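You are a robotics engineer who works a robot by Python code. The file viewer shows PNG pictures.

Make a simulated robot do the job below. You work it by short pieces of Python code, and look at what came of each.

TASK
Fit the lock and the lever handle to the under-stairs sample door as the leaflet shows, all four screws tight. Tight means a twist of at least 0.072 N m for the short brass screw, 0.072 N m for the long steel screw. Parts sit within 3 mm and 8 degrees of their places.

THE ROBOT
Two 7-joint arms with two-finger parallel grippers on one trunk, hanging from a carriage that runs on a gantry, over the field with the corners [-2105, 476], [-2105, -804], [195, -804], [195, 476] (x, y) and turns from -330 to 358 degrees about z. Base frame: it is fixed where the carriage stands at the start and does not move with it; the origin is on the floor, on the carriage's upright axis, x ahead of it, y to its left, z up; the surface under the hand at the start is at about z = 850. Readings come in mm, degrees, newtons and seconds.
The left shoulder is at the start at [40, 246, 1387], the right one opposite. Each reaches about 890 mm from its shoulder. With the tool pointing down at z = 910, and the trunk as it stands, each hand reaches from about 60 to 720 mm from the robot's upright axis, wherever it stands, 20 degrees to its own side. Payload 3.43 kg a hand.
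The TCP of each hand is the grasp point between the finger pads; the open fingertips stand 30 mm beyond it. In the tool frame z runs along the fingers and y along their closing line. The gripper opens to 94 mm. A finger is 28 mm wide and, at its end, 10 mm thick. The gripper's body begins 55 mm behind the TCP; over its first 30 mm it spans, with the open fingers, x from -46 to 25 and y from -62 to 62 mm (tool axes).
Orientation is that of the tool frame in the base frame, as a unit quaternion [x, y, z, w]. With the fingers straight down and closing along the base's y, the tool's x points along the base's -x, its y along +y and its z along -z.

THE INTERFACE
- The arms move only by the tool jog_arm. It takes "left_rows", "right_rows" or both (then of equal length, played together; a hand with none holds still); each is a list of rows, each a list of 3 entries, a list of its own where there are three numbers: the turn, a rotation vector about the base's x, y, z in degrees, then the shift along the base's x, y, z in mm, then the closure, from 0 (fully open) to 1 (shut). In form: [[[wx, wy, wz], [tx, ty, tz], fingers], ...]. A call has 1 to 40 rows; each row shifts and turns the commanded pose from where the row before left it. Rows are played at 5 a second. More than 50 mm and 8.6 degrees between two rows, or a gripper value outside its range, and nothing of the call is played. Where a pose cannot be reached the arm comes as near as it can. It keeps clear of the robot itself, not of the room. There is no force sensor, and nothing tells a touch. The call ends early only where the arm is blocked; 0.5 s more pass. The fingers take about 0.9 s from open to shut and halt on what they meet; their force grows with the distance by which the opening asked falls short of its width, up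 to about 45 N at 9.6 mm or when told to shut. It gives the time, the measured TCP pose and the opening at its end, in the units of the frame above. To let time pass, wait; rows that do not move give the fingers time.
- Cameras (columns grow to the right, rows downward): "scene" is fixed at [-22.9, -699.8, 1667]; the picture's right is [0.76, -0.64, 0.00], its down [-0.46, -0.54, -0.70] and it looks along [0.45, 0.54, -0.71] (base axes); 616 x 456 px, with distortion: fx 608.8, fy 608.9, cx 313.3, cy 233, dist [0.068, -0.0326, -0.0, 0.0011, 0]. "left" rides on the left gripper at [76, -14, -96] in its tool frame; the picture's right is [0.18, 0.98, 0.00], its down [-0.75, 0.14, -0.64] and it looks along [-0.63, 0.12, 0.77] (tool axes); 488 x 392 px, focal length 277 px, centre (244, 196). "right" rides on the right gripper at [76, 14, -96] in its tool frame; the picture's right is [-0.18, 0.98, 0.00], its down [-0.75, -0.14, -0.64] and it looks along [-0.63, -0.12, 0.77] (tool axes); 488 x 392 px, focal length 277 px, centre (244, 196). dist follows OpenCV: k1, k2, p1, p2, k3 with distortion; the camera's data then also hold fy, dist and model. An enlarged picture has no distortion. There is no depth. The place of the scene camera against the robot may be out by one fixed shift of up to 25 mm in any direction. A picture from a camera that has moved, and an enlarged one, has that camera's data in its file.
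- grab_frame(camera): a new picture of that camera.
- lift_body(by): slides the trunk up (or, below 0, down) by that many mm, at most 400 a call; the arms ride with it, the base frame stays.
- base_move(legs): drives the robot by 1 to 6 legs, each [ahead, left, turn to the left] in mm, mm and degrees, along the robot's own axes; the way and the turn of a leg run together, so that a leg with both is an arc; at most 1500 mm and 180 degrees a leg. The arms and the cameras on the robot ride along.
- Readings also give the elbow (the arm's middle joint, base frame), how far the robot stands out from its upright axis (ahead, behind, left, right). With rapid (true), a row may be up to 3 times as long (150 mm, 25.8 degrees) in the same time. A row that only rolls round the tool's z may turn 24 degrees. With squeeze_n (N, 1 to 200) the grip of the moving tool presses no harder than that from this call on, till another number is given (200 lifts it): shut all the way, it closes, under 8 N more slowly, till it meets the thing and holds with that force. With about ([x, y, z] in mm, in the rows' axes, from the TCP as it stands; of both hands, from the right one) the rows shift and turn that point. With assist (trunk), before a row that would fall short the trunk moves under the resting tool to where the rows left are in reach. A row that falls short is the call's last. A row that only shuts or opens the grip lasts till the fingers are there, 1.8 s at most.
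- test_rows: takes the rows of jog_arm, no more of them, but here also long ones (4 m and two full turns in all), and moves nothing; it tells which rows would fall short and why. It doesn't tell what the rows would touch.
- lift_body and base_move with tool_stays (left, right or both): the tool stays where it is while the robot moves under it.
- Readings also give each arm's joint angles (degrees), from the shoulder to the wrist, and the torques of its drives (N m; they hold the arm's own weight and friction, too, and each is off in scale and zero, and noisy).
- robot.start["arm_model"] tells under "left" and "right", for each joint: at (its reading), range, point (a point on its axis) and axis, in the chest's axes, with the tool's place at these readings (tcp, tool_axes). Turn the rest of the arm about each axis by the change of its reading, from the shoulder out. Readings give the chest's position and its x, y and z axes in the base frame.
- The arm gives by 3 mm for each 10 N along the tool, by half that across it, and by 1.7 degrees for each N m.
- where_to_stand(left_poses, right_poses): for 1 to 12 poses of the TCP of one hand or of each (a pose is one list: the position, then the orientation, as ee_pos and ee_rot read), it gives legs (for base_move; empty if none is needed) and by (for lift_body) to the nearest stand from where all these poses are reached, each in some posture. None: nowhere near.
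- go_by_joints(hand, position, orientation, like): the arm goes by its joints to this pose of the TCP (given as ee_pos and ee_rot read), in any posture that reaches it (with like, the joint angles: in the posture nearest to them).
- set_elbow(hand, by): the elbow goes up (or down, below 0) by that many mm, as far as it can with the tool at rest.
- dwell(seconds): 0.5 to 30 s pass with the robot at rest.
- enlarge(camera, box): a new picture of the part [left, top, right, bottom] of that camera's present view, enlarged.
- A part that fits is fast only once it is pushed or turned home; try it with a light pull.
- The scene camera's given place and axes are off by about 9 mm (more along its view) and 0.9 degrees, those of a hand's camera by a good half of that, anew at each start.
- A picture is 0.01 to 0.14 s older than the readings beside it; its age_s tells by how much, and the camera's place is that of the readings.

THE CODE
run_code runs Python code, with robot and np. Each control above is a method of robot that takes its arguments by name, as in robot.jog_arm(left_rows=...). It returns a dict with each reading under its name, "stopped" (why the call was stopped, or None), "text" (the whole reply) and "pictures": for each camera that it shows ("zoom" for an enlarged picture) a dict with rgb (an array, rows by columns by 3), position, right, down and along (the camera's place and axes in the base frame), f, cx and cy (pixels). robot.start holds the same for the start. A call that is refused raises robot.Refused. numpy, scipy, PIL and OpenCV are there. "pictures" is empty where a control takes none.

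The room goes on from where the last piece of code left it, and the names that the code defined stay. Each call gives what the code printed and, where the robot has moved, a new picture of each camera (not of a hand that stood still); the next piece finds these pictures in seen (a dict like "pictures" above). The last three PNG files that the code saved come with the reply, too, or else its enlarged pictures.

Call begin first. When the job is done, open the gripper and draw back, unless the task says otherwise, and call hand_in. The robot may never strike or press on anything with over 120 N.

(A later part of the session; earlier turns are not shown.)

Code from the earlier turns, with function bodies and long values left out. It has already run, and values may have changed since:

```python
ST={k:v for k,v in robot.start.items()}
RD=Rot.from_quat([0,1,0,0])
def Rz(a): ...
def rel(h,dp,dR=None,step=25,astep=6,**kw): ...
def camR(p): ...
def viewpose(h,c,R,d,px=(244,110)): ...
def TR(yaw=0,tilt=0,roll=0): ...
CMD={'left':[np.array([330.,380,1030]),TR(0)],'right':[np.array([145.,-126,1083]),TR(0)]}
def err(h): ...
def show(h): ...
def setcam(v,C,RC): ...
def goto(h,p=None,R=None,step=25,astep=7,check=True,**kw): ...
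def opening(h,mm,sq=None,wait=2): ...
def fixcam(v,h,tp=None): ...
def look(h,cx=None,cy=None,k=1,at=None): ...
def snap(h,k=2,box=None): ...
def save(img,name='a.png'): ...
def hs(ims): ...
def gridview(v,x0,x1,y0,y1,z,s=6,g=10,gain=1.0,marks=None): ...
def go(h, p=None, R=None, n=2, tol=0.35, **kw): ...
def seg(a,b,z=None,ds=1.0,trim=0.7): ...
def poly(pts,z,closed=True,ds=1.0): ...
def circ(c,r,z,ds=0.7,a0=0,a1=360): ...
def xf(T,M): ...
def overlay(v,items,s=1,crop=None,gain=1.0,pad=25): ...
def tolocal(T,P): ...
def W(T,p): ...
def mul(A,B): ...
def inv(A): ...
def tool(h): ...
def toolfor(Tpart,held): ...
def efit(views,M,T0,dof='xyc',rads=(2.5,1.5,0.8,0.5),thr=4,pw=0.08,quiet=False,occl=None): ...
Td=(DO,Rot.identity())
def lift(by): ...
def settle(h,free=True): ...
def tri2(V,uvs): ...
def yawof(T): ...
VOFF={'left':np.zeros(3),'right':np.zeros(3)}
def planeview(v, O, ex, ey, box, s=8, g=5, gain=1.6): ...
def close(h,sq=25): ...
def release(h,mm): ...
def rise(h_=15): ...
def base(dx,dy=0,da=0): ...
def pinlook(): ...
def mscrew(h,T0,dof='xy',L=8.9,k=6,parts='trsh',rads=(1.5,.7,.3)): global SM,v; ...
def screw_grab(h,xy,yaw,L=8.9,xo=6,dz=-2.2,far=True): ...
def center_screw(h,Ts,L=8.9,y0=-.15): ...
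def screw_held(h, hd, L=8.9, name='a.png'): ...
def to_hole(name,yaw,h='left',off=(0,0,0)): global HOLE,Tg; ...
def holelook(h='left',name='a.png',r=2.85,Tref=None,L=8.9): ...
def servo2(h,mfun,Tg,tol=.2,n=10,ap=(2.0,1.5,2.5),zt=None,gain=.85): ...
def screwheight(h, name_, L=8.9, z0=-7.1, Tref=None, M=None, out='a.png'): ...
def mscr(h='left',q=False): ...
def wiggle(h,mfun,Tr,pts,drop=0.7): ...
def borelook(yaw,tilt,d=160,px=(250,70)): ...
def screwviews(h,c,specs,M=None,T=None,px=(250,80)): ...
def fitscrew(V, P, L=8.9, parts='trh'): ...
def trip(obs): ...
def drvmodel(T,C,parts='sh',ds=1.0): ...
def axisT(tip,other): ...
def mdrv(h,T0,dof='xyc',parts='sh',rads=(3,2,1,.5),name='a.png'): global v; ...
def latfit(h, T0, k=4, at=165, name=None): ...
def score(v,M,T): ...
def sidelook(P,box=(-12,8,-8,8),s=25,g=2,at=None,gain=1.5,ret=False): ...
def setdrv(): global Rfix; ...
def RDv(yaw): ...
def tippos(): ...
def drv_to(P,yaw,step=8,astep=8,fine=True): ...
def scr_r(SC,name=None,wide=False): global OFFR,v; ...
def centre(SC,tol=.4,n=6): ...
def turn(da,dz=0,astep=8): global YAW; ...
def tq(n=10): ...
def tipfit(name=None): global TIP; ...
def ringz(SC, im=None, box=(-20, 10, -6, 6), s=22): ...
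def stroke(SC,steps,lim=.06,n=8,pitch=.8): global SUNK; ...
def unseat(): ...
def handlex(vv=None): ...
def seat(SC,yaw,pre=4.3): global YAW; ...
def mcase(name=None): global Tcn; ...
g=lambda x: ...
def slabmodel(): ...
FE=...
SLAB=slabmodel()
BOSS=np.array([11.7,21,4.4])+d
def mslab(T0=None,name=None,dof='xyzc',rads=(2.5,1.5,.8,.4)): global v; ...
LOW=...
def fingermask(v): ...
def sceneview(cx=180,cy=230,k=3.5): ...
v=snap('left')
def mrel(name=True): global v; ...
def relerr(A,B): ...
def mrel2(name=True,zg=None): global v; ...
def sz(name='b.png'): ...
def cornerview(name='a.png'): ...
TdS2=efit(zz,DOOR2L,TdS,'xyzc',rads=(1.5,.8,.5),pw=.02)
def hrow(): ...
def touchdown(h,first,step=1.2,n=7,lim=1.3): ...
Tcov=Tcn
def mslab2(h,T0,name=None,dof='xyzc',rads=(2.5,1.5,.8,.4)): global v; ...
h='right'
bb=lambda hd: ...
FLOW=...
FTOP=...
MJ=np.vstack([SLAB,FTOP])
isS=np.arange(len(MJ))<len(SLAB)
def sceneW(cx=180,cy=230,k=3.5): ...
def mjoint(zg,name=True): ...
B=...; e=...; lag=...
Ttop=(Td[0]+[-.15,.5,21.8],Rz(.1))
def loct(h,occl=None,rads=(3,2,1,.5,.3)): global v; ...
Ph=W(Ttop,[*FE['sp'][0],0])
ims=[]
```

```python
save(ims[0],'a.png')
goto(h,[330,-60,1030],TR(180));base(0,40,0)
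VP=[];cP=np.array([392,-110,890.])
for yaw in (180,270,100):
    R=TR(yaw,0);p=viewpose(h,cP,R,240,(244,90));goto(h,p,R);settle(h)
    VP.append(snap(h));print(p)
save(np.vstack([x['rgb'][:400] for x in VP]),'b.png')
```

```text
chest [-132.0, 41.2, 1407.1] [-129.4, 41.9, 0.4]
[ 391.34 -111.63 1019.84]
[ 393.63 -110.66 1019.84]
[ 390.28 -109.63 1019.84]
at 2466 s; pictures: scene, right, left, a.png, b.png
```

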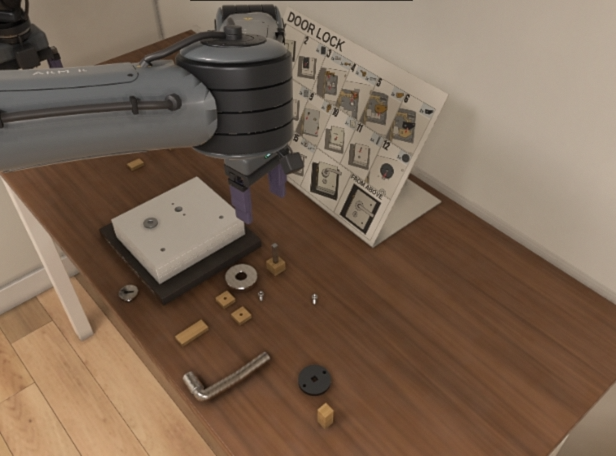

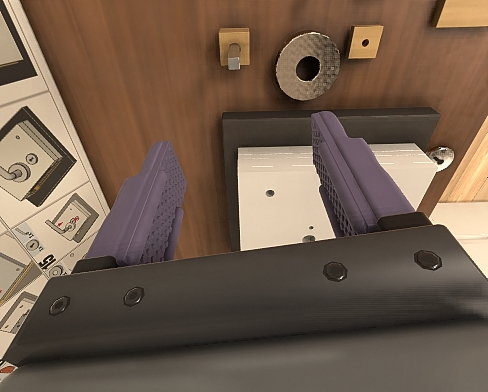

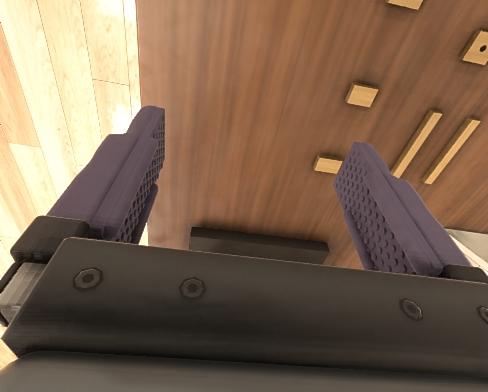

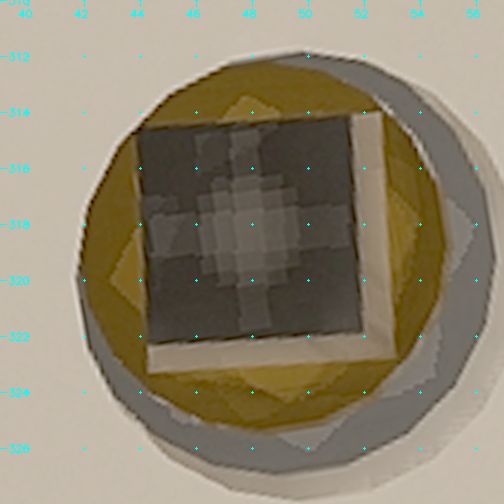

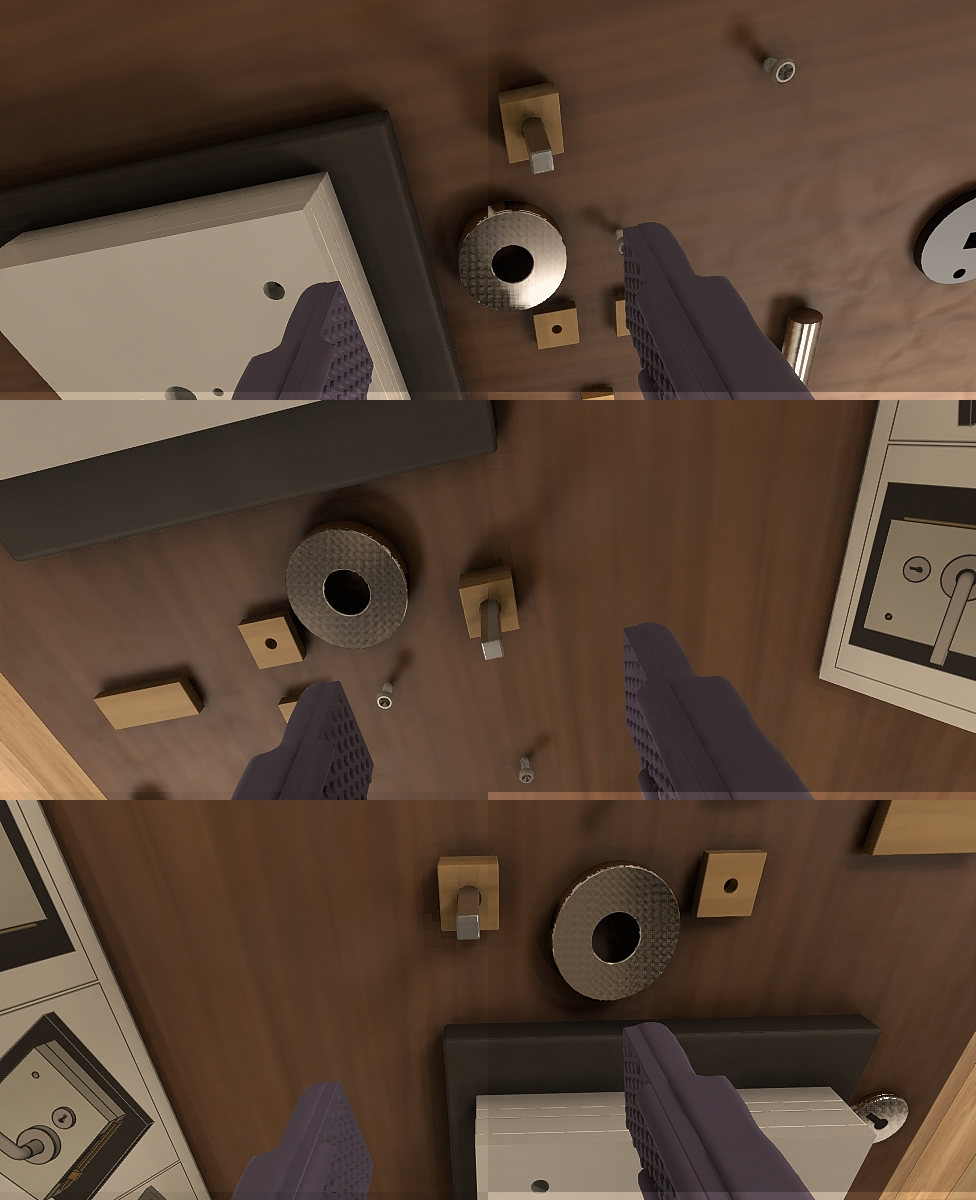

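```python
FOL=(np.array([318.68,48.45,897.]),Rz(3.3))
top=tri2(VP,[(542,162),(492,250),(468,127)]);print('spindle top',top)
print('rose cover top',tri2(VP,[(513,263),(347,192),(616,137)]))
print('screw A',tri2(VP[:2],[(786,70),(527,377)]),'screw B',tri2(VP[:2],[(623,247),(384,301)]))
save(hs([gridview(x,top[0]-12,top[0]+12,top[1]-12,top[1]+12,top[2],16,2,1.4) for x in VP]),'a.png')
```

```text
spindle top [ 394.81 -134.51  909.42    0.49]
rose cover top [ 331.09 -116.7   859.45    0.51]
screw A [ 397.08 -238.99  863.04    0.89] screw B [ 332.42 -171.54  865.92    0.12]
at 2466 s; pictures: a.png
```

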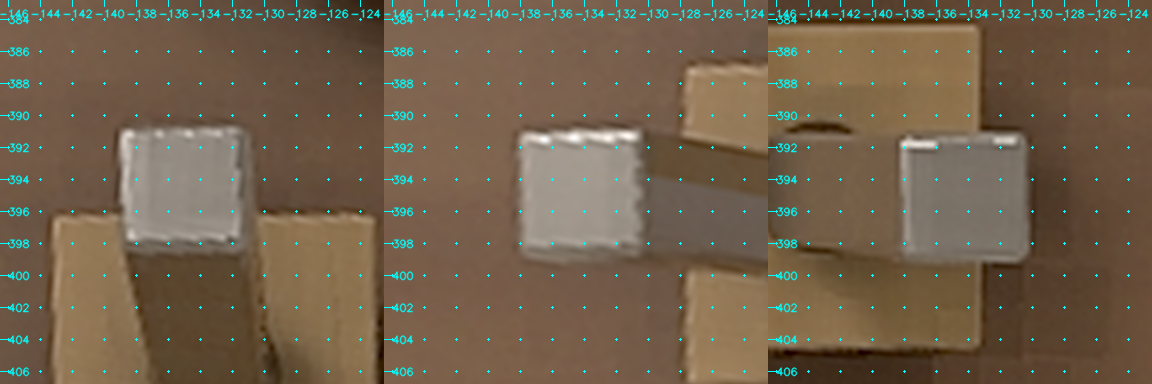

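```python
def spmodel(T,C,L=58.5,zmin=None,parts='tv'):
    # frame at the top face's centre
    c=tolocal(T,C);M=[];a=3.95;K=[(-a,-a),(a,-a),(a,a),(-a,a)];zmin=-L if zmin is None else zmin
    if 't' in parts: M.append(poly(K,0,ds=.25))
    ang=[np.arctan2(*(lambda d:(d[0]*(-c[1])-d[1]*(-c[0]),d@(-c[:2])))(np.array(k)-c[:2])) for k in K]
    if 'v' in parts:
        for i in (int(np.argmin(ang)),int(np.argmax(ang))): M.append(seg([*K[i],-2],[*K[i],zmin],None,.5,.3))
    if 'b' in parts:
        for i in range(4):
            p,q=np.array(K[i]),np.array(K[(i+1)%4]);m=(p+q)/2
            if (c[:2]-m)@m>0: M.append(seg(p,q,-L,.2,.6))
    return np.vstack(M)
Tsp=(top[:3].copy(),Rz(2.5));Rs=TR(182.5);opening(h,22,wait=4)
go(h,Tsp[0]+[0,0,29.8+6],Rs,step=15);settle(h)
def msp(T0,dof='xy',name=None,zmin=-35):
    global v
    v=look(h,k=5,at=W(T0,[0,0,-8]));M=spmodel(T0,v['position'],zmin=zmin);T=efit(v,M,T0,dof,rads=(1.5,.8,.4),quiet=True);hd=mul(inv(v['tool']),T)
    print('top in tool',hd[0],'yaw %.1f'%yawof(T))
    if name: save(overlay(v,[(M,T)],1.5,gain=1.3),name)
    return T,hd
Tsp,hd=msp(Tsp,'xyc','a.png')
```

```text
top in tool [-0.93 -0.26 35.8 ] yaw -2.8
at 2474 s; pictures: scene, right, a.png
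```

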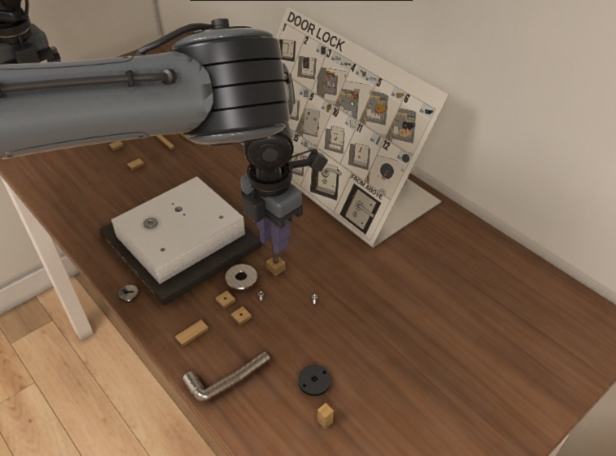

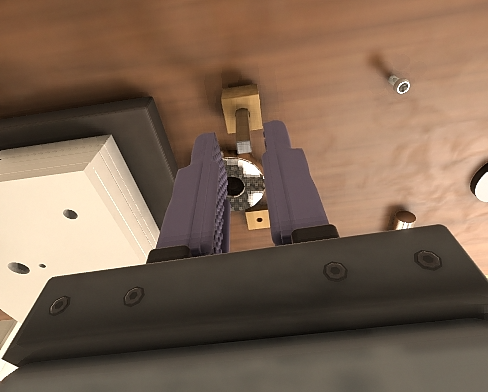

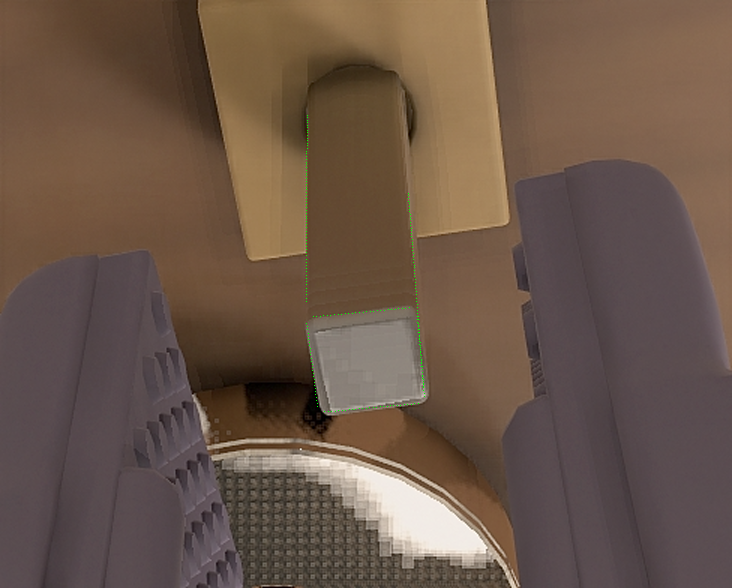

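```python
Tsp=(Tsp[0],Rz(1));rel(h,CMD[h][1].apply([-.9,-.3,0]),Rz(-1.5));settle(h);Tsp,hd=msp(Tsp)
lift(-14);lift(-9);Tsp,hd=msp(Tsp)
if abs(hd[0][1]-.1)>.45: rel(h,CMD[h][1].apply([0,(hd[0][1]-.1)*.7,0]));settle(h);Tsp,hd=msp(Tsp)
close(h,12);close(h,30);Tsp,hd=msp(Tsp,name='a.png');HP=hd
for dz in (3,5,8,14): lift(dz)
settle(h);print(err(h));T,hd=msp(mul(tool(h),HP),zmin=-55)
z=look(h,k=3.5,at=W(T,[0,0,-30]));save(overlay(z,[(spmodel(T,z['position'],parts='tvb'),T)],2,gain=1.4),'b.png')
```

```text
top in tool [-0.3   0.45 35.84] yaw 1.0
top in tool [-0.55  0.42 12.84] yaw 1.0
closed right 7.4
closed right 6.7
top in tool [-1.55 -0.32 13.07] yaw 1.0
[-1.09  0.33 -0.12 -0.    0.    0.04]
top in tool [-1.56 -0.33 13.07] yaw 1.0
at 2483 s; pictures: scene, right, left, a.png, b.png
```

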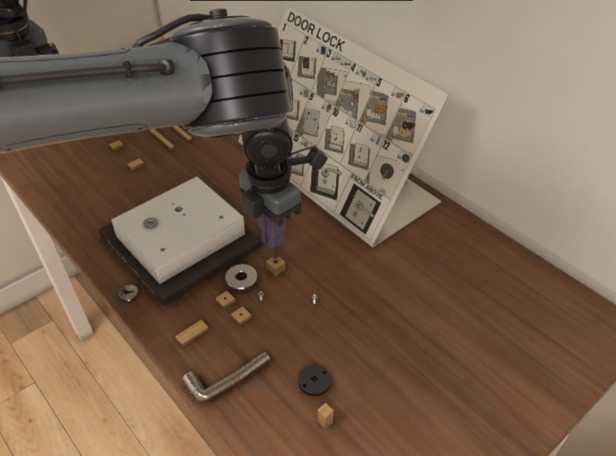

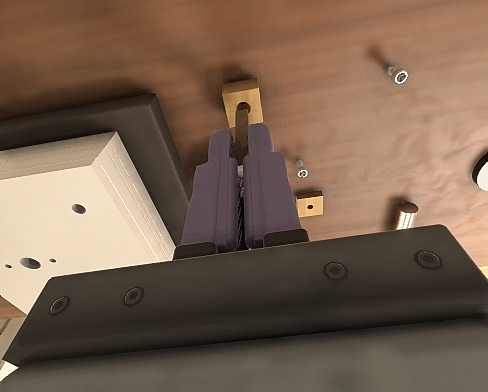

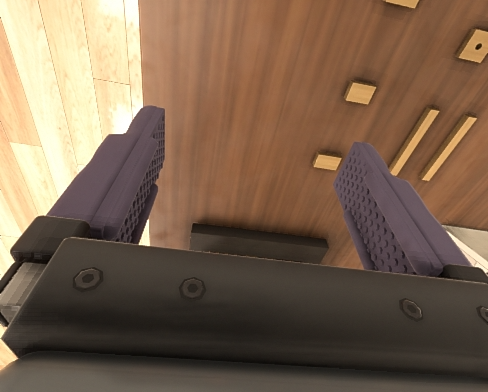

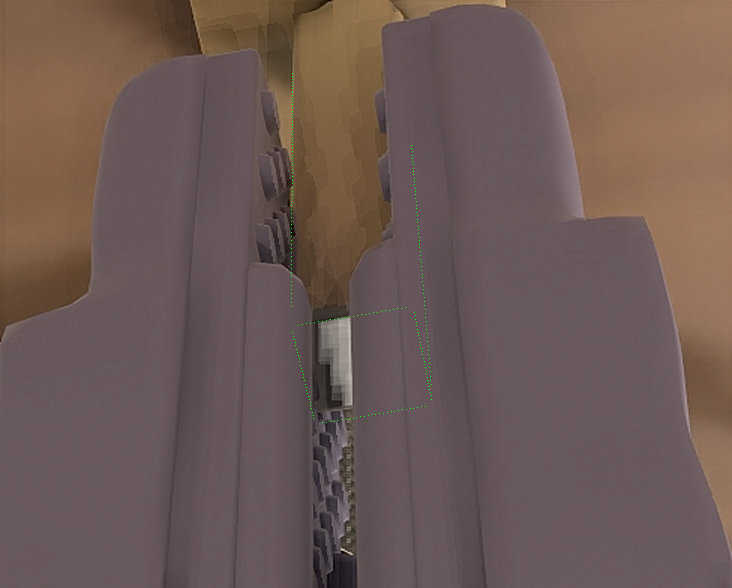

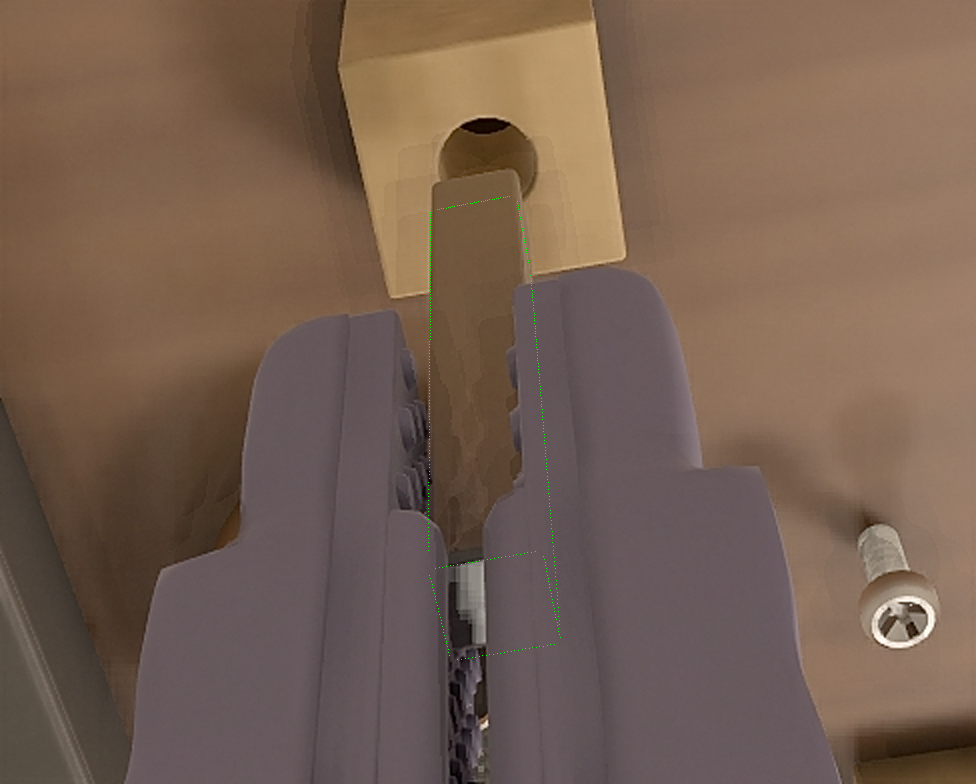

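```python
Rs=TR(183.3);HP=(np.array([-.55,0,12.84]),HP[1])
goto(h,[CMD[h][0][0],CMD[h][0][1],1010],step=12);goto(h,[318.7,48.4,1010],Rs,step=15);go(h,[318.7,48.4,913.3+12.84+60+8],Rs,step=8);settle(h);show(h)
Rl=TR(-90,-30);pl=viewpose('left',[318,48,930],Rl,265,(244,170));print(pl)
goto('left',pl+[0,40,40],Rl,step=20);goto('left',pl,Rl,step=10);settle('left')
VOFF['left']=np.zeros(3);TPL=loct('left');print(v['score'],VOFF['left']);vl=v
tp=loct(h);print(v['score'],VOFF[h],tp[0]);vr=v
Tp=mul(tp,HP);save(overlay(vl,[(SLAB,Ttop),(spmodel(Tp,vl['position'],L=60,parts='tvb'),Tp)])[:540],'a.png')
z=look('left',k=3,at=[318.7,48.4,942]);fixcam(z,'left',TPL);save(planeview(z,np.array([318.7,52.4,913.3]),[0,0,-1],[-1,0,0],(-62,6,-16,16),s=13,g=4,gain=1.5),'b.png')
```

```text
right cmd [318.98  48.33 994.2 ] err [ 0.52 -0.13  0.2  -0.17 -0.    0.02] open 6.7 q [  87    4 -116   84  -64    0  -12]
[304.59 171.94 999.21]
7.063129 [-1.21 -0.69 -0.65]
8.330285 [-1.55 -0.41  0.19] [317.43  47.92 994.39]
at 2494 s; pictures: scene, right, left, a.png, b.png
```

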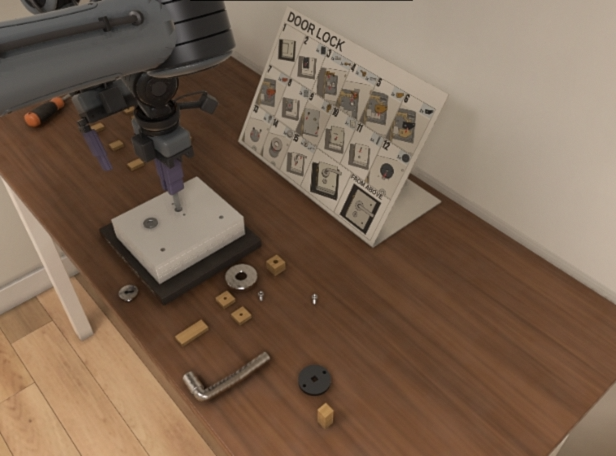

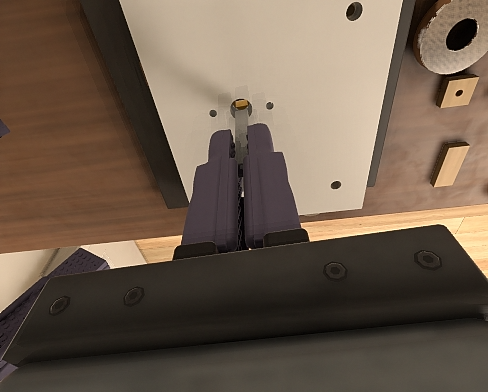

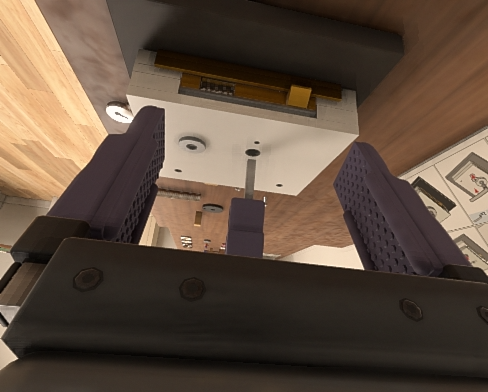

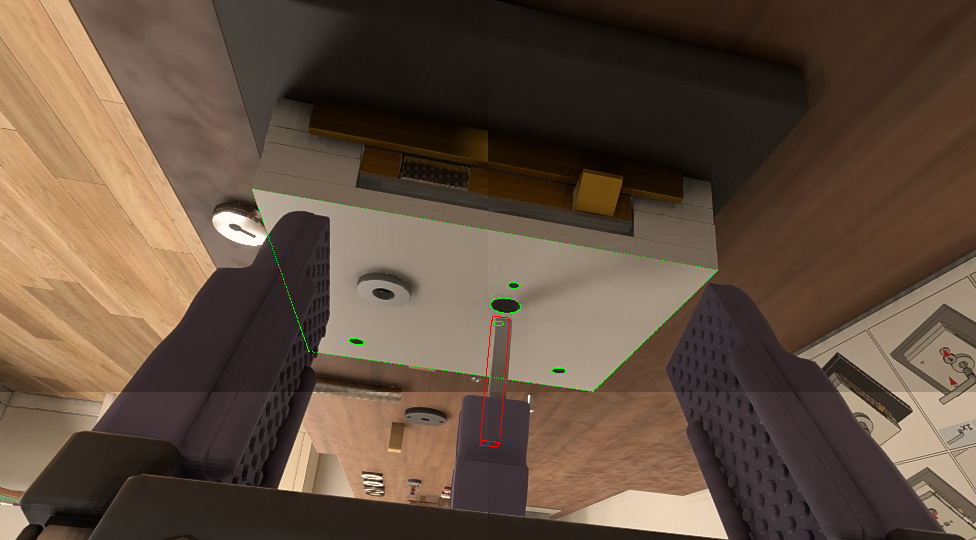

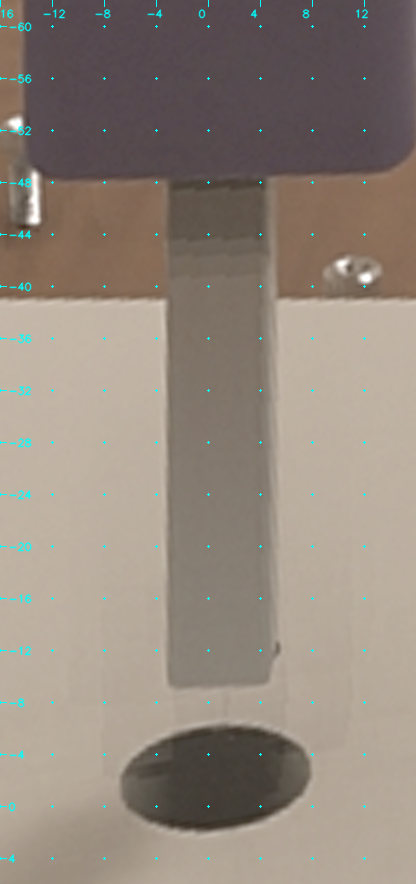

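```python
HP=(np.array([.45,0,12.84]),HP[1]);LSP=59.1
T=mul(tp,HP);z=look(h,k=6,at=W(T,[0,0,-45]));fixcam(z,h,tp);M=spmodel(T,z['position'],L=LSP,parts='vb');M=M[M[:,2]<-35]
T2=efit(z,M,T,'xy',rads=(1,.5,.25));print('in tool',tolocal(tp,W(T2,[0,0,-LSP])));save(overlay(z,[(M,T2)],1.5,gain=1.4),'a.png')
HP=(np.array([.45,tolocal(tp,W(T2,[0,0,-LSP]))[1],12.84]),HP[1])
def mspin():
    tp=loct(h,rads=(2,1,.5,.3));T=mul(tp,HP);sr=v['score']
    tl=loct('left',rads=(2,1,.5,.3));z=look('left',k=5,at=[318.7,48.4,925]);fixcam(z,'left',tl)
    Tv=(T[0],Rz(yawof(T)));M=spmodel(Tv,z['position'],L=LSP,parts='v');zz=xf(Tv,M)[0][:,2];M=M[(zz>918)&(M[:,2]<-22)]
    x=efit(z,M,Tv,'x',rads=(1.2,.6,.3),quiet=True)[0][0] if len(M)>8 else T[0][0]
    P=np.array([x,T[0][1],T[0][2]-LSP]);print('tip',P-FOL[0],'(right says x %.2f) yaw %.1f sc %.1f'%(T[0][0]-FOL[0][0],yawof(T),sr));return (P,T[1])
Tr=mspin();lift(-10);lift(-10)
Tr=servo2(h,mspin,FOL,tol=.22,n=8,ap=(1.2,1.0,2.0))
```

```text
fit [318.29  47.84 981.55] rot [-0.06  0.    3.2 ] n 95 / 164 in0.2: 0.99
in tool [ 0.86  0.11 71.94]
tip [-0.46 -0.63 25.45] (right says x -0.79) yaw 3.2 sc 8.3
tip [-0.04 -0.64  6.14] (right says x -0.39) yaw 3.2 sc 8.1
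tip [-1.21 -0.65  5.28] (right says x -1.58) yaw 3.2 sc 8.3
tip [ 0.01 -0.42  5.02] (right says x -0.26) yaw 3.2 sc 8.2
tip [0.65 0.28 4.7 ] (right says x 0.41) yaw 3.2 sc 8.2
tip [-0.45  0.65  5.01] (right says x -0.71) yaw 3.2 sc 8.2
tip [ 0.64 -0.15  5.24] (right says x 0.42) yaw 3.2 sc 8.1
tip [-0.17  0.45  4.43] (right says x -0.45) yaw 3.2 sc 8.1
tip [-0.06 -0.19  4.71] (right says x -0.33) yaw 3.2 sc 8.2
at 2506 s; pictures: scene, right, left, a.png
```

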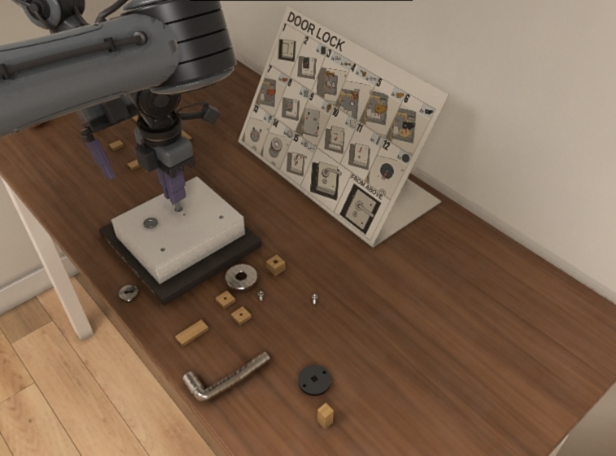

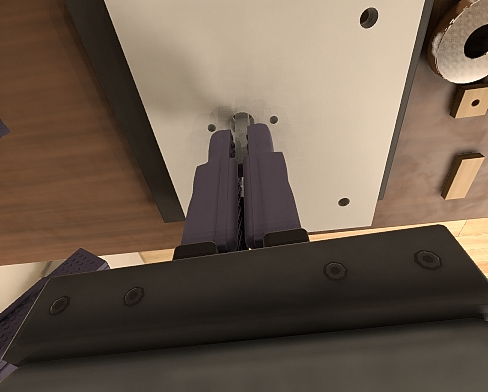

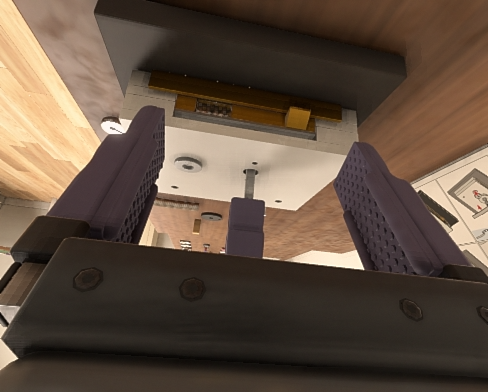

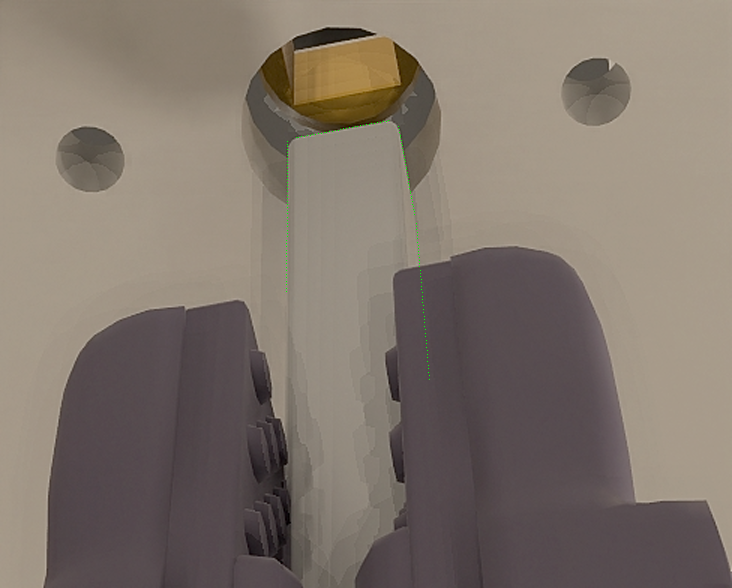

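```python
lag=0
for i in range(14):
    z0=Tr[0][2];d=2.0 if z0>893 or z0<884 else 3;lift(-d);Tr=mspin();lag=max(0,lag+d-(z0-Tr[0][2])-.15)
    if lag>1.4: print('stopped at',Tr[0][2],'lag',lag);break
    if Tr[0][2]<875: break
```

```text
tip [ 0.03 -0.15  2.62] (right says x -0.25) yaw 3.2 sc 8.2
tip [-0.12 -0.15  0.43] (right says x -0.35) yaw 3.2 sc 8.3
tip [ 0.18 -0.06 -1.08] (right says x -0.10) yaw 3.2 sc 8.3
tip [ 0.03 -0.05 -3.09] (right says x -0.23) yaw 3.2 sc 8.2
tip [ 0.1  -0.02 -5.21] (right says x -0.18) yaw 3.2 sc 8.4
tip [-0.28  0.08 -8.47] (right says x -0.55) yaw 3.2 sc 8.4
tip [  0.18   0.2  -11.09] (right says x -0.04) yaw 3.2 sc 8.4
tip [  0.12   0.   -13.09] (right says x -0.19) yaw 3.2 sc 8.4
tip [  0.25   0.04 -13.12] (right says x -0.18) yaw 3.3 sc 8.3
stopped at 883.8769862801801 lag 2.895696973134523
at 2512 s; pictures: scene, right, left, 6646_zoom.png, 6647_zoom.png, 6648_zoom.png
```

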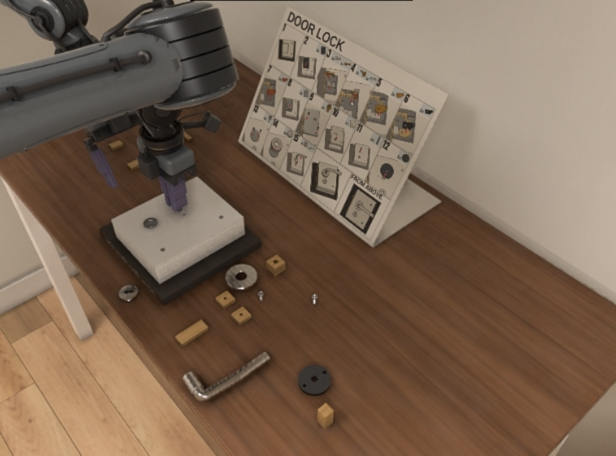

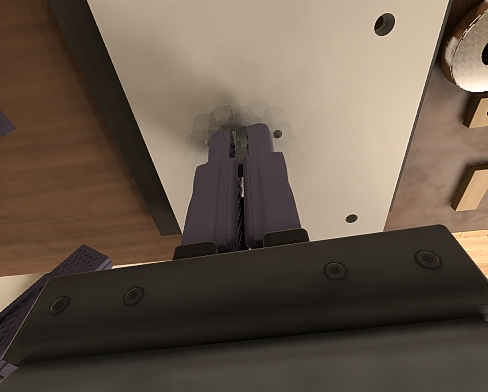

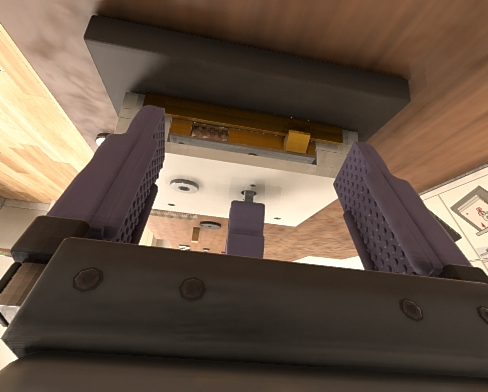

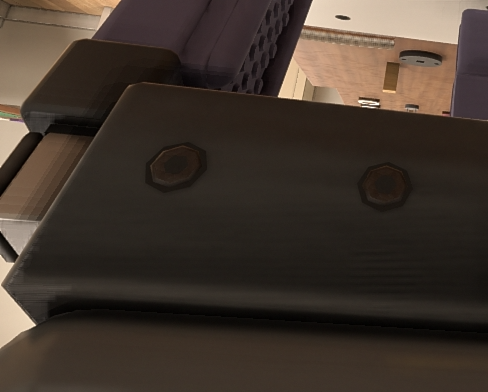

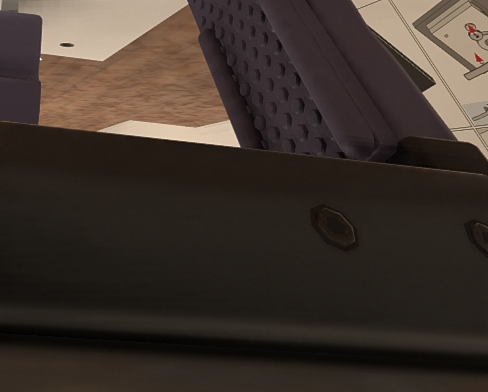

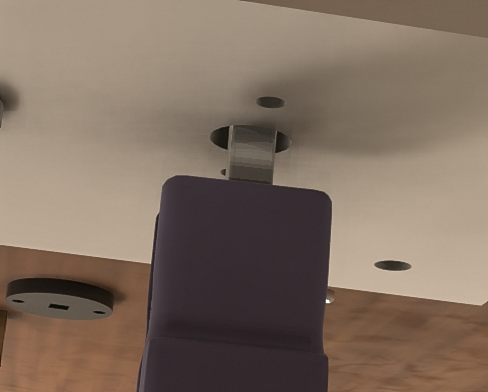

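```python
lift(2.5);close(h,3);release(h,22);rise(15);lift(15);settle(h)
tp=loct(h);z=look(h,k=5,at=[318.7,48.4,936]);fixcam(z,h,tp);T0=(np.array([318.7,48.4,943.]),Rz(3.3));M=spmodel(T0,z['position'],zmin=-26)
tl=loct('left');zl=look('left',k=5,at=[318.7,48.4,932]);fixcam(zl,'left',tl)
Tspd=efit([z,zl],spmodel(T0,z['position'],parts='t'),T0,'xyzc',rads=(1.5,.8,.4))
save(hs([overlay(x,[(spmodel(Tspd,x['position'],zmin=-28),Tspd)],1.2,gain=1.4) for x in (z,zl)]),'a.png')
goto('left',[260,330,1050],TR(-90))
rel(h,[0,0,40],step=15);opening(h,75);cP=np.array([297,-350,856.]);VQ=[]
goto(h,[300,-200,1020],TR(180))
for yaw in (180,265,95):
    R=TR(yaw,8);p=viewpose(h,cP,R,200,(244,85));goto(h,p,R);settle(h);VQ.append(snap(h))
save(hs([gridview(x,262,332,-385,-315,856,6,10,1.8) for x in VQ]),'b.png')
```

```text
closed right 6.7
  fit [318.84  48.75 945.1 ] rot [0.  0.  3.3] n 216 / 224 in0.2: 0.98
at 2538 s; pictures: scene, right, left, a.png, b.png
```

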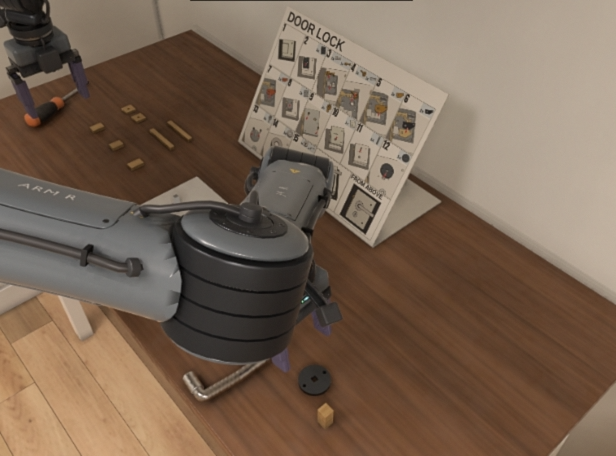

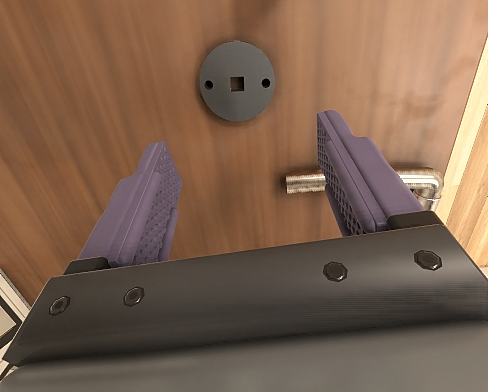

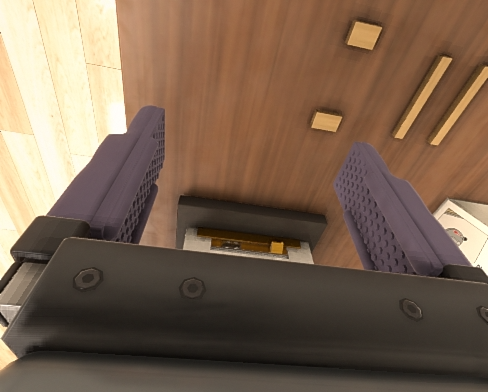

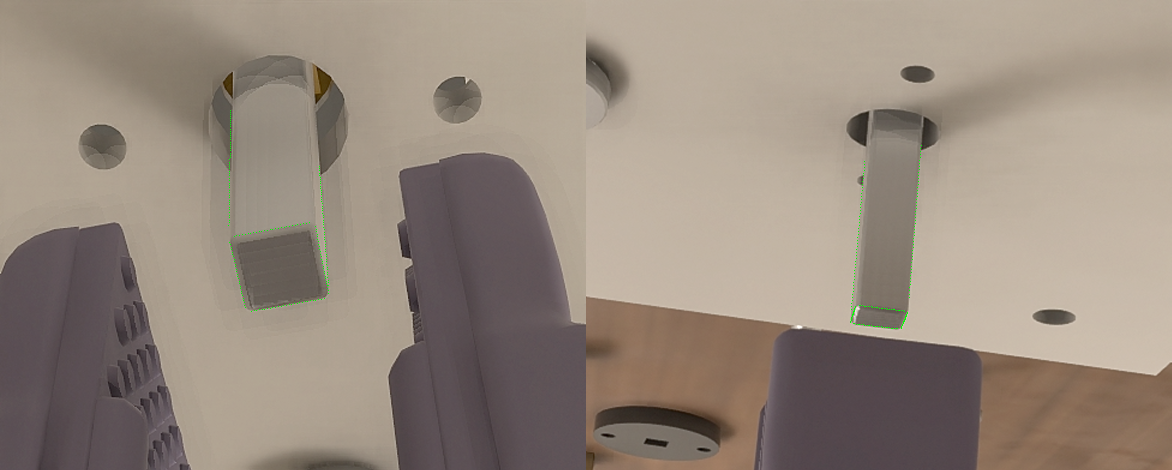

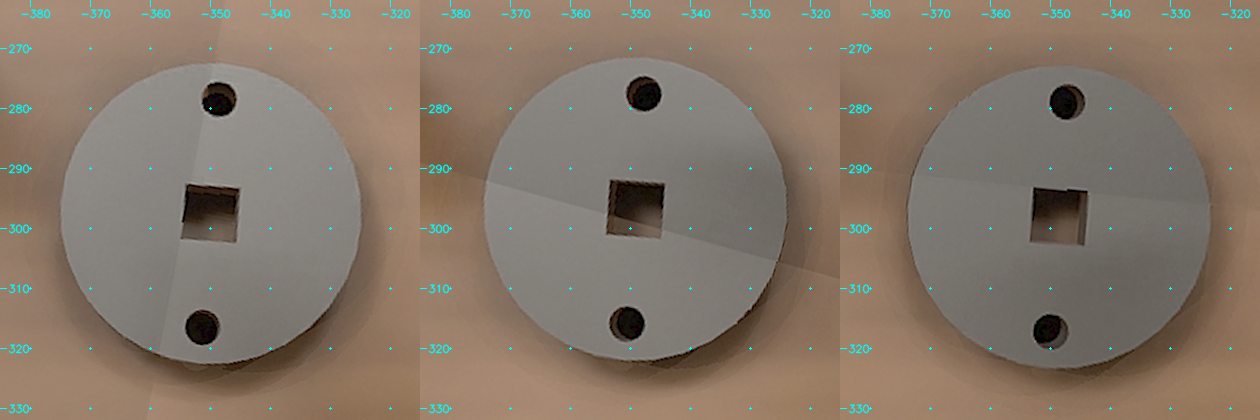

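```python
sq_=4.6;ROSE=np.vstack([circ((0,0),25,0,1.0),poly([(-sq_,-sq_),(sq_,-sq_),(sq_,sq_),(-sq_,sq_)],0,ds=.4),circ((19.05,0),2.9,0,.4),circ((-19.05,0),2.9,0,.4)])
Tro=(np.array([297.3,-349,856.]),Rz(-4.2))
for x in VQ: T=efit(x,ROSE,Tro,'xyzc',rads=(2,1,.5,.3),pw=.02)
Tro=efit(VQ,ROSE,Tro,'xyzc',rads=(2,1,.5))
Rs=TR(yawof(Tro)+180);opening(h,62,wait=3)
goto(h,Tro[0]+[0,0,70],Rs);go(h,Tro[0]+[0,0,30.3+6],Rs,step=10);settle(h)
def mpart(h,M,T0,dof='xyzc',name=None,k=3,rads=(2,1,.5,.3),at=None):
    global v
    v=look(h,k=k,at=T0[0] if at is None else at);T=efit(v,M,T0,dof,rads=rads,quiet=True,pw=.03);hd=mul(inv(v['tool']),T)
    print('in tool',hd[0],'rot',(RD*hd[1]).as_euler('xyz',degrees=True),'open',ST[h+'_opening'],'sc %.1f'%score(v,M,T))
    if name: save(overlay(v,[(M,T)],1.5,gain=1.4),name)
    return T,hd
Tro,hd=mpart(h,ROSE,Tro,name='a.png')
for i in range(4):
    if abs(hd[0][1]-.1)<.45 and abs(hd[0][0])<1: break
    rel(h,CMD[h][1].apply([hd[0][0]*.7,(hd[0][1]-.1)*.7,0]));settle(h);Tro,hd=mpart(h,ROSE,Tro)
```

```text
fit [ 297.59 -349.86  856.12] rot [ 0.   0.  -4.2] n 331 / 331 in0.2: 0.97
  fit [ 296.93 -348.84  857.68] rot [ 0.    0.   -4.25] n 331 / 331 in0.2: 0.99
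  fit [ 298.11 -348.7   857.34] rot [ 0.    0.   -4.14] n 321 / 331 in0.2: 0.97
  fit [ 298.02 -348.83  857.94] rot [ 0.    0.   -4.11] n 703 / 993 in0.2: 0.62
in tool [-0.82  0.84 37.64] rot [ -0.03   0.03 180.  ] open 61.9 sc 9.0
in tool [-0.83  0.9  37.63] rot [ -0.03   0.03 179.97] open 61.9 sc 9.0
in tool [-0.28  0.02 38.68] rot [  -0.06    0.05 -179.99] open 61.9 sc 9.0
at 2548 s; pictures: scene, right, a.png
```

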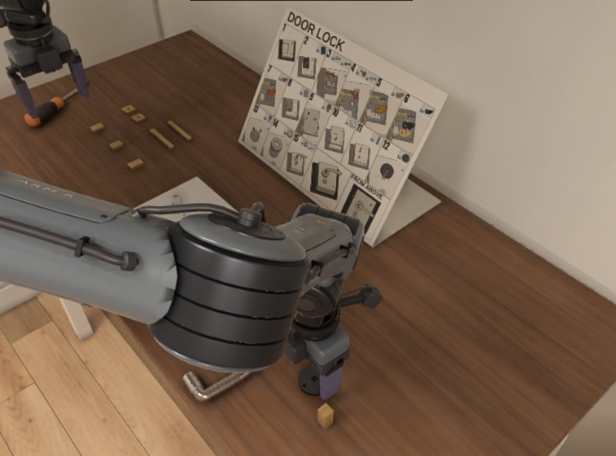

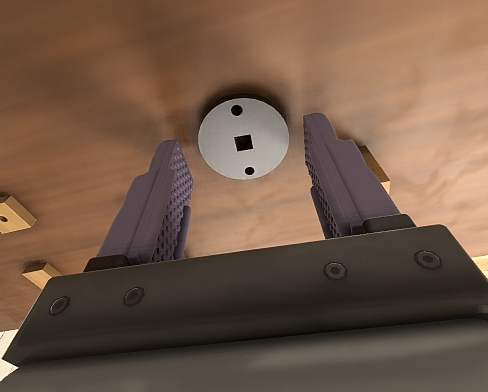

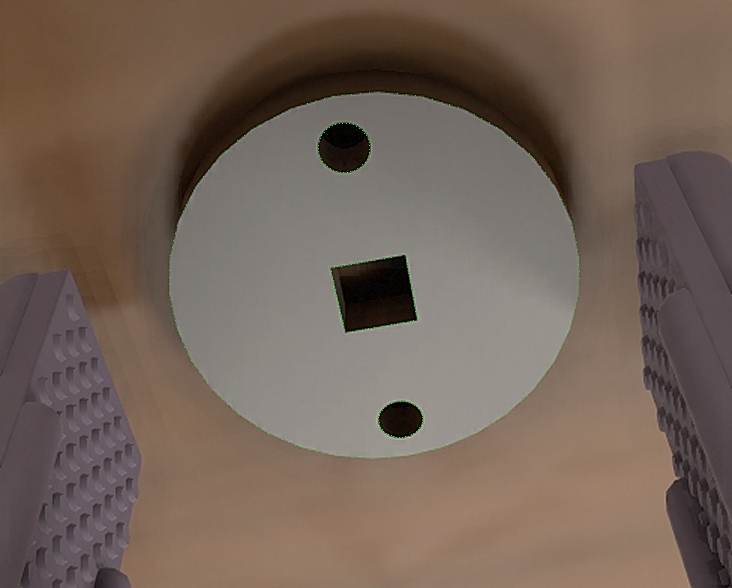

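```python
save(hs([gridview(x,250,325,-430,-360,zq,5,10,1.5) for x,zq in ((VQ[0],875),(VQ[1],875),(VQ[0],851))]),'a.png');print(CMD[h][0])
```

```text
[ 297.24 -349.89  894.92]
at 2548 s; pictures: a.png
```

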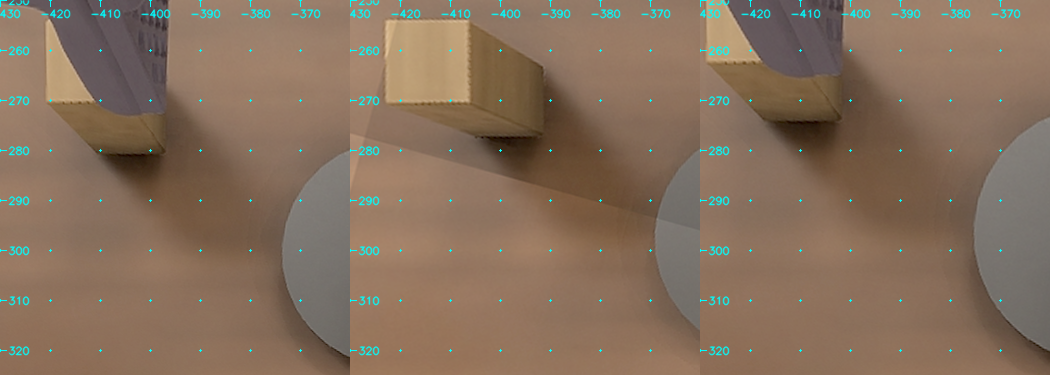

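```python
lift(-10);Tro,hd=mpart(h,ROSE,Tro);lift(-(hd[0][2]-25.3));Tro,hd=mpart(h,ROSE,Tro)
close(h,12);close(h,35);Tro,hd=mpart(h,ROSE,Tro)
rise(15);T,HR=mpart(h,ROSE,mul(tool(h),hd),dof='xyzabc',name='a.png')
```

```text
in tool [-0.88  0.21 28.44] rot [ -0.06   0.05 179.97] open 61.9 sc 9.1
in tool [-0.67 -0.03 25.16] rot [ -0.06   0.05 179.99] open 61.9 sc 9.0
closed right 49.0
closed right 48.7
in tool [-0.41 -0.01 24.91] rot [ -0.08   0.07 179.98] open 48.7 sc 9.4
in tool [-0.44 -0.01 24.93] rot [ -0.29   0.08 179.97] open 48.7 sc 8.4
at 2556 s; pictures: scene, right, a.png
```

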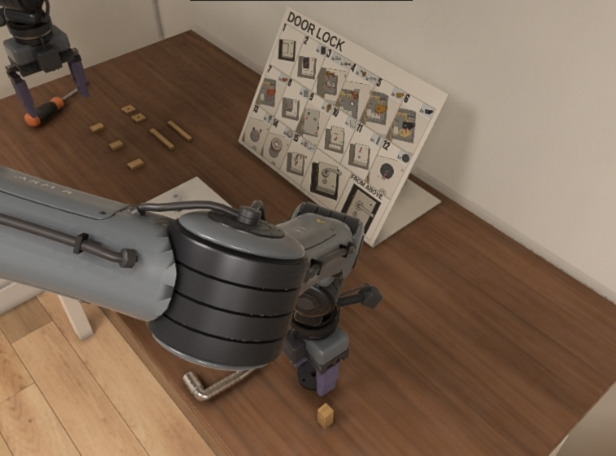

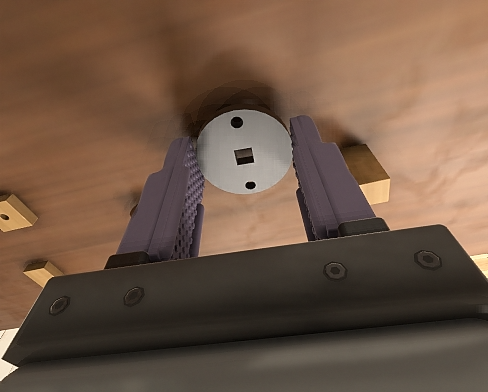

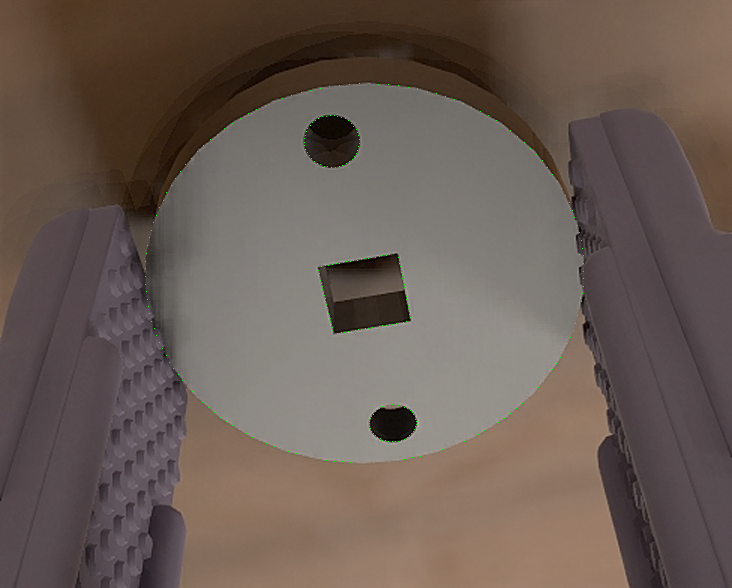

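```python
HR=(HR[0],RD*Rz(180));Tg=(np.array([318.84,48.75,945.1+6]),Rz(92.5));Pg,Rg=toolfor(Tg,HR)
goto(h,[CMD[h][0][0],CMD[h][0][1],1010],step=12);goto(h,[Pg[0],Pg[1],1010],Rg,step=14,astep=4);go(h,Pg+[0,0,4],Rg,step=6);settle(h);show(h)
def occl_disc(getT,r,dz=(0,-6)):
    def f(vv,P):
        T=getT();C=tolocal(T,vv['position']);Q=T[1].inv().apply(P-T[0]);o=np.zeros(len(P),bool)
        for zz in dz:
            s=(zz-C[2])/(Q[:,2]-C[2]);X=C+s[:,None]*(Q-C);o|=np.hypot(X[:,0],X[:,1])<r
        return o
    return f
def mrose(name=None):
    tp=loct(h,occl=occl_disc(lambda:mul(tool(h),HR),27),rads=(2.5,1.5,.8,.4));T=efit(v,ROSE,mul(tp,HR),'xyzc',rads=(1,.5),quiet=True)
    print('rose',T[0]-Tg[0],'yaw %.1f'%yawof(T),'sc %.1f'%v['score'],'in hand',tolocal(tp,T[0]))
    if name:
        z=look(h,k=4,at=T[0]);fixcam(z,h,tp);save(overlay(z,[(ROSE,T),(spmodel(Tspd,z['position'],parts='t'),Tspd),(SLAB,Ttop)],1.7,gain=1.5),name)
    return T
Tr=mrose('a.png');save(overlay(v,[(SLAB,Ttop)])[:540],'b.png')
```

```text
Traceback (most recent call last):
  File "code240", line 2, in <module>
    goto(h,[CMD[h][0][0],CMD[h][0][1],1010],step=12);goto(h,[Pg[0],Pg[1],1010],Rg,step=14,astep=4);go(h,Pg+[0,0,4],Rg,step=6);settle(h);show(h)
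                                                     ~~~~^^^^^^^^^^^^^^^^^^^^^^^^^^^^^^^^^^^^^^^^^
  File "code21", line 30, in goto
    return play(h,rows,**kw)
  File "code71", line 8, in play
    o=HOLD[k];HOLD[k]=None;raise RuntimeError('opening of %s changed from %.1f to %.1f'%(k,o,ST[k+'_opening']))
                           ^^^^^^^^^^^^^^^^^^^^^^^^^^^^^^^^^^^^^^^^^^^^^^^^^^^^^^^^^^^^^^^^^^^^^^^^^^^^^^^^^^^^
RuntimeError: opening of right changed from 48.7 to 0.2
at 2564 s; pictures: scene, right
```

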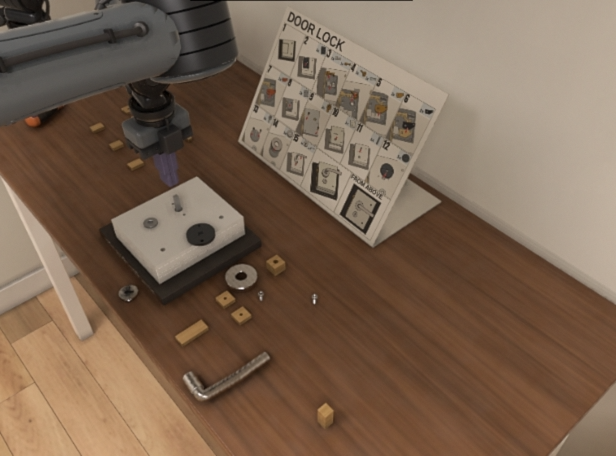

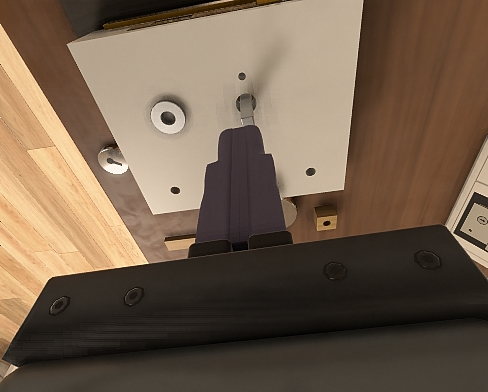

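```python
print(ST['right_joint angles'],ST['chest position'],err(h))
opening(h,70,wait=4);cP=np.array([325,-20,919.]);VQ=[]
for yaw in (270,185):
    R=TR(yaw,8);p=viewpose(h,cP,R,215,(244,95));goto(h,p,R);settle(h);loct(h);VQ.append(v);print(v['score'],VOFF[h])
save(hs([gridview(x,270,375,-60,75,919.3,4.5,10,1.5) for x in VQ]),'b.png')
```

```text
[87.7, 5.5, -110.9, 86.6, -68.9, -1.4, -100.3] [-132.6, 40.6, 1407.5] [-0.4   0.18  0.22 -0.03 -0.1  -0.16]
8.3287525 [-1.34 -0.86  0.79]
7.765581 [-1.2  -1.4   0.74]
at 2572 s; pictures: scene, right, b.png
```

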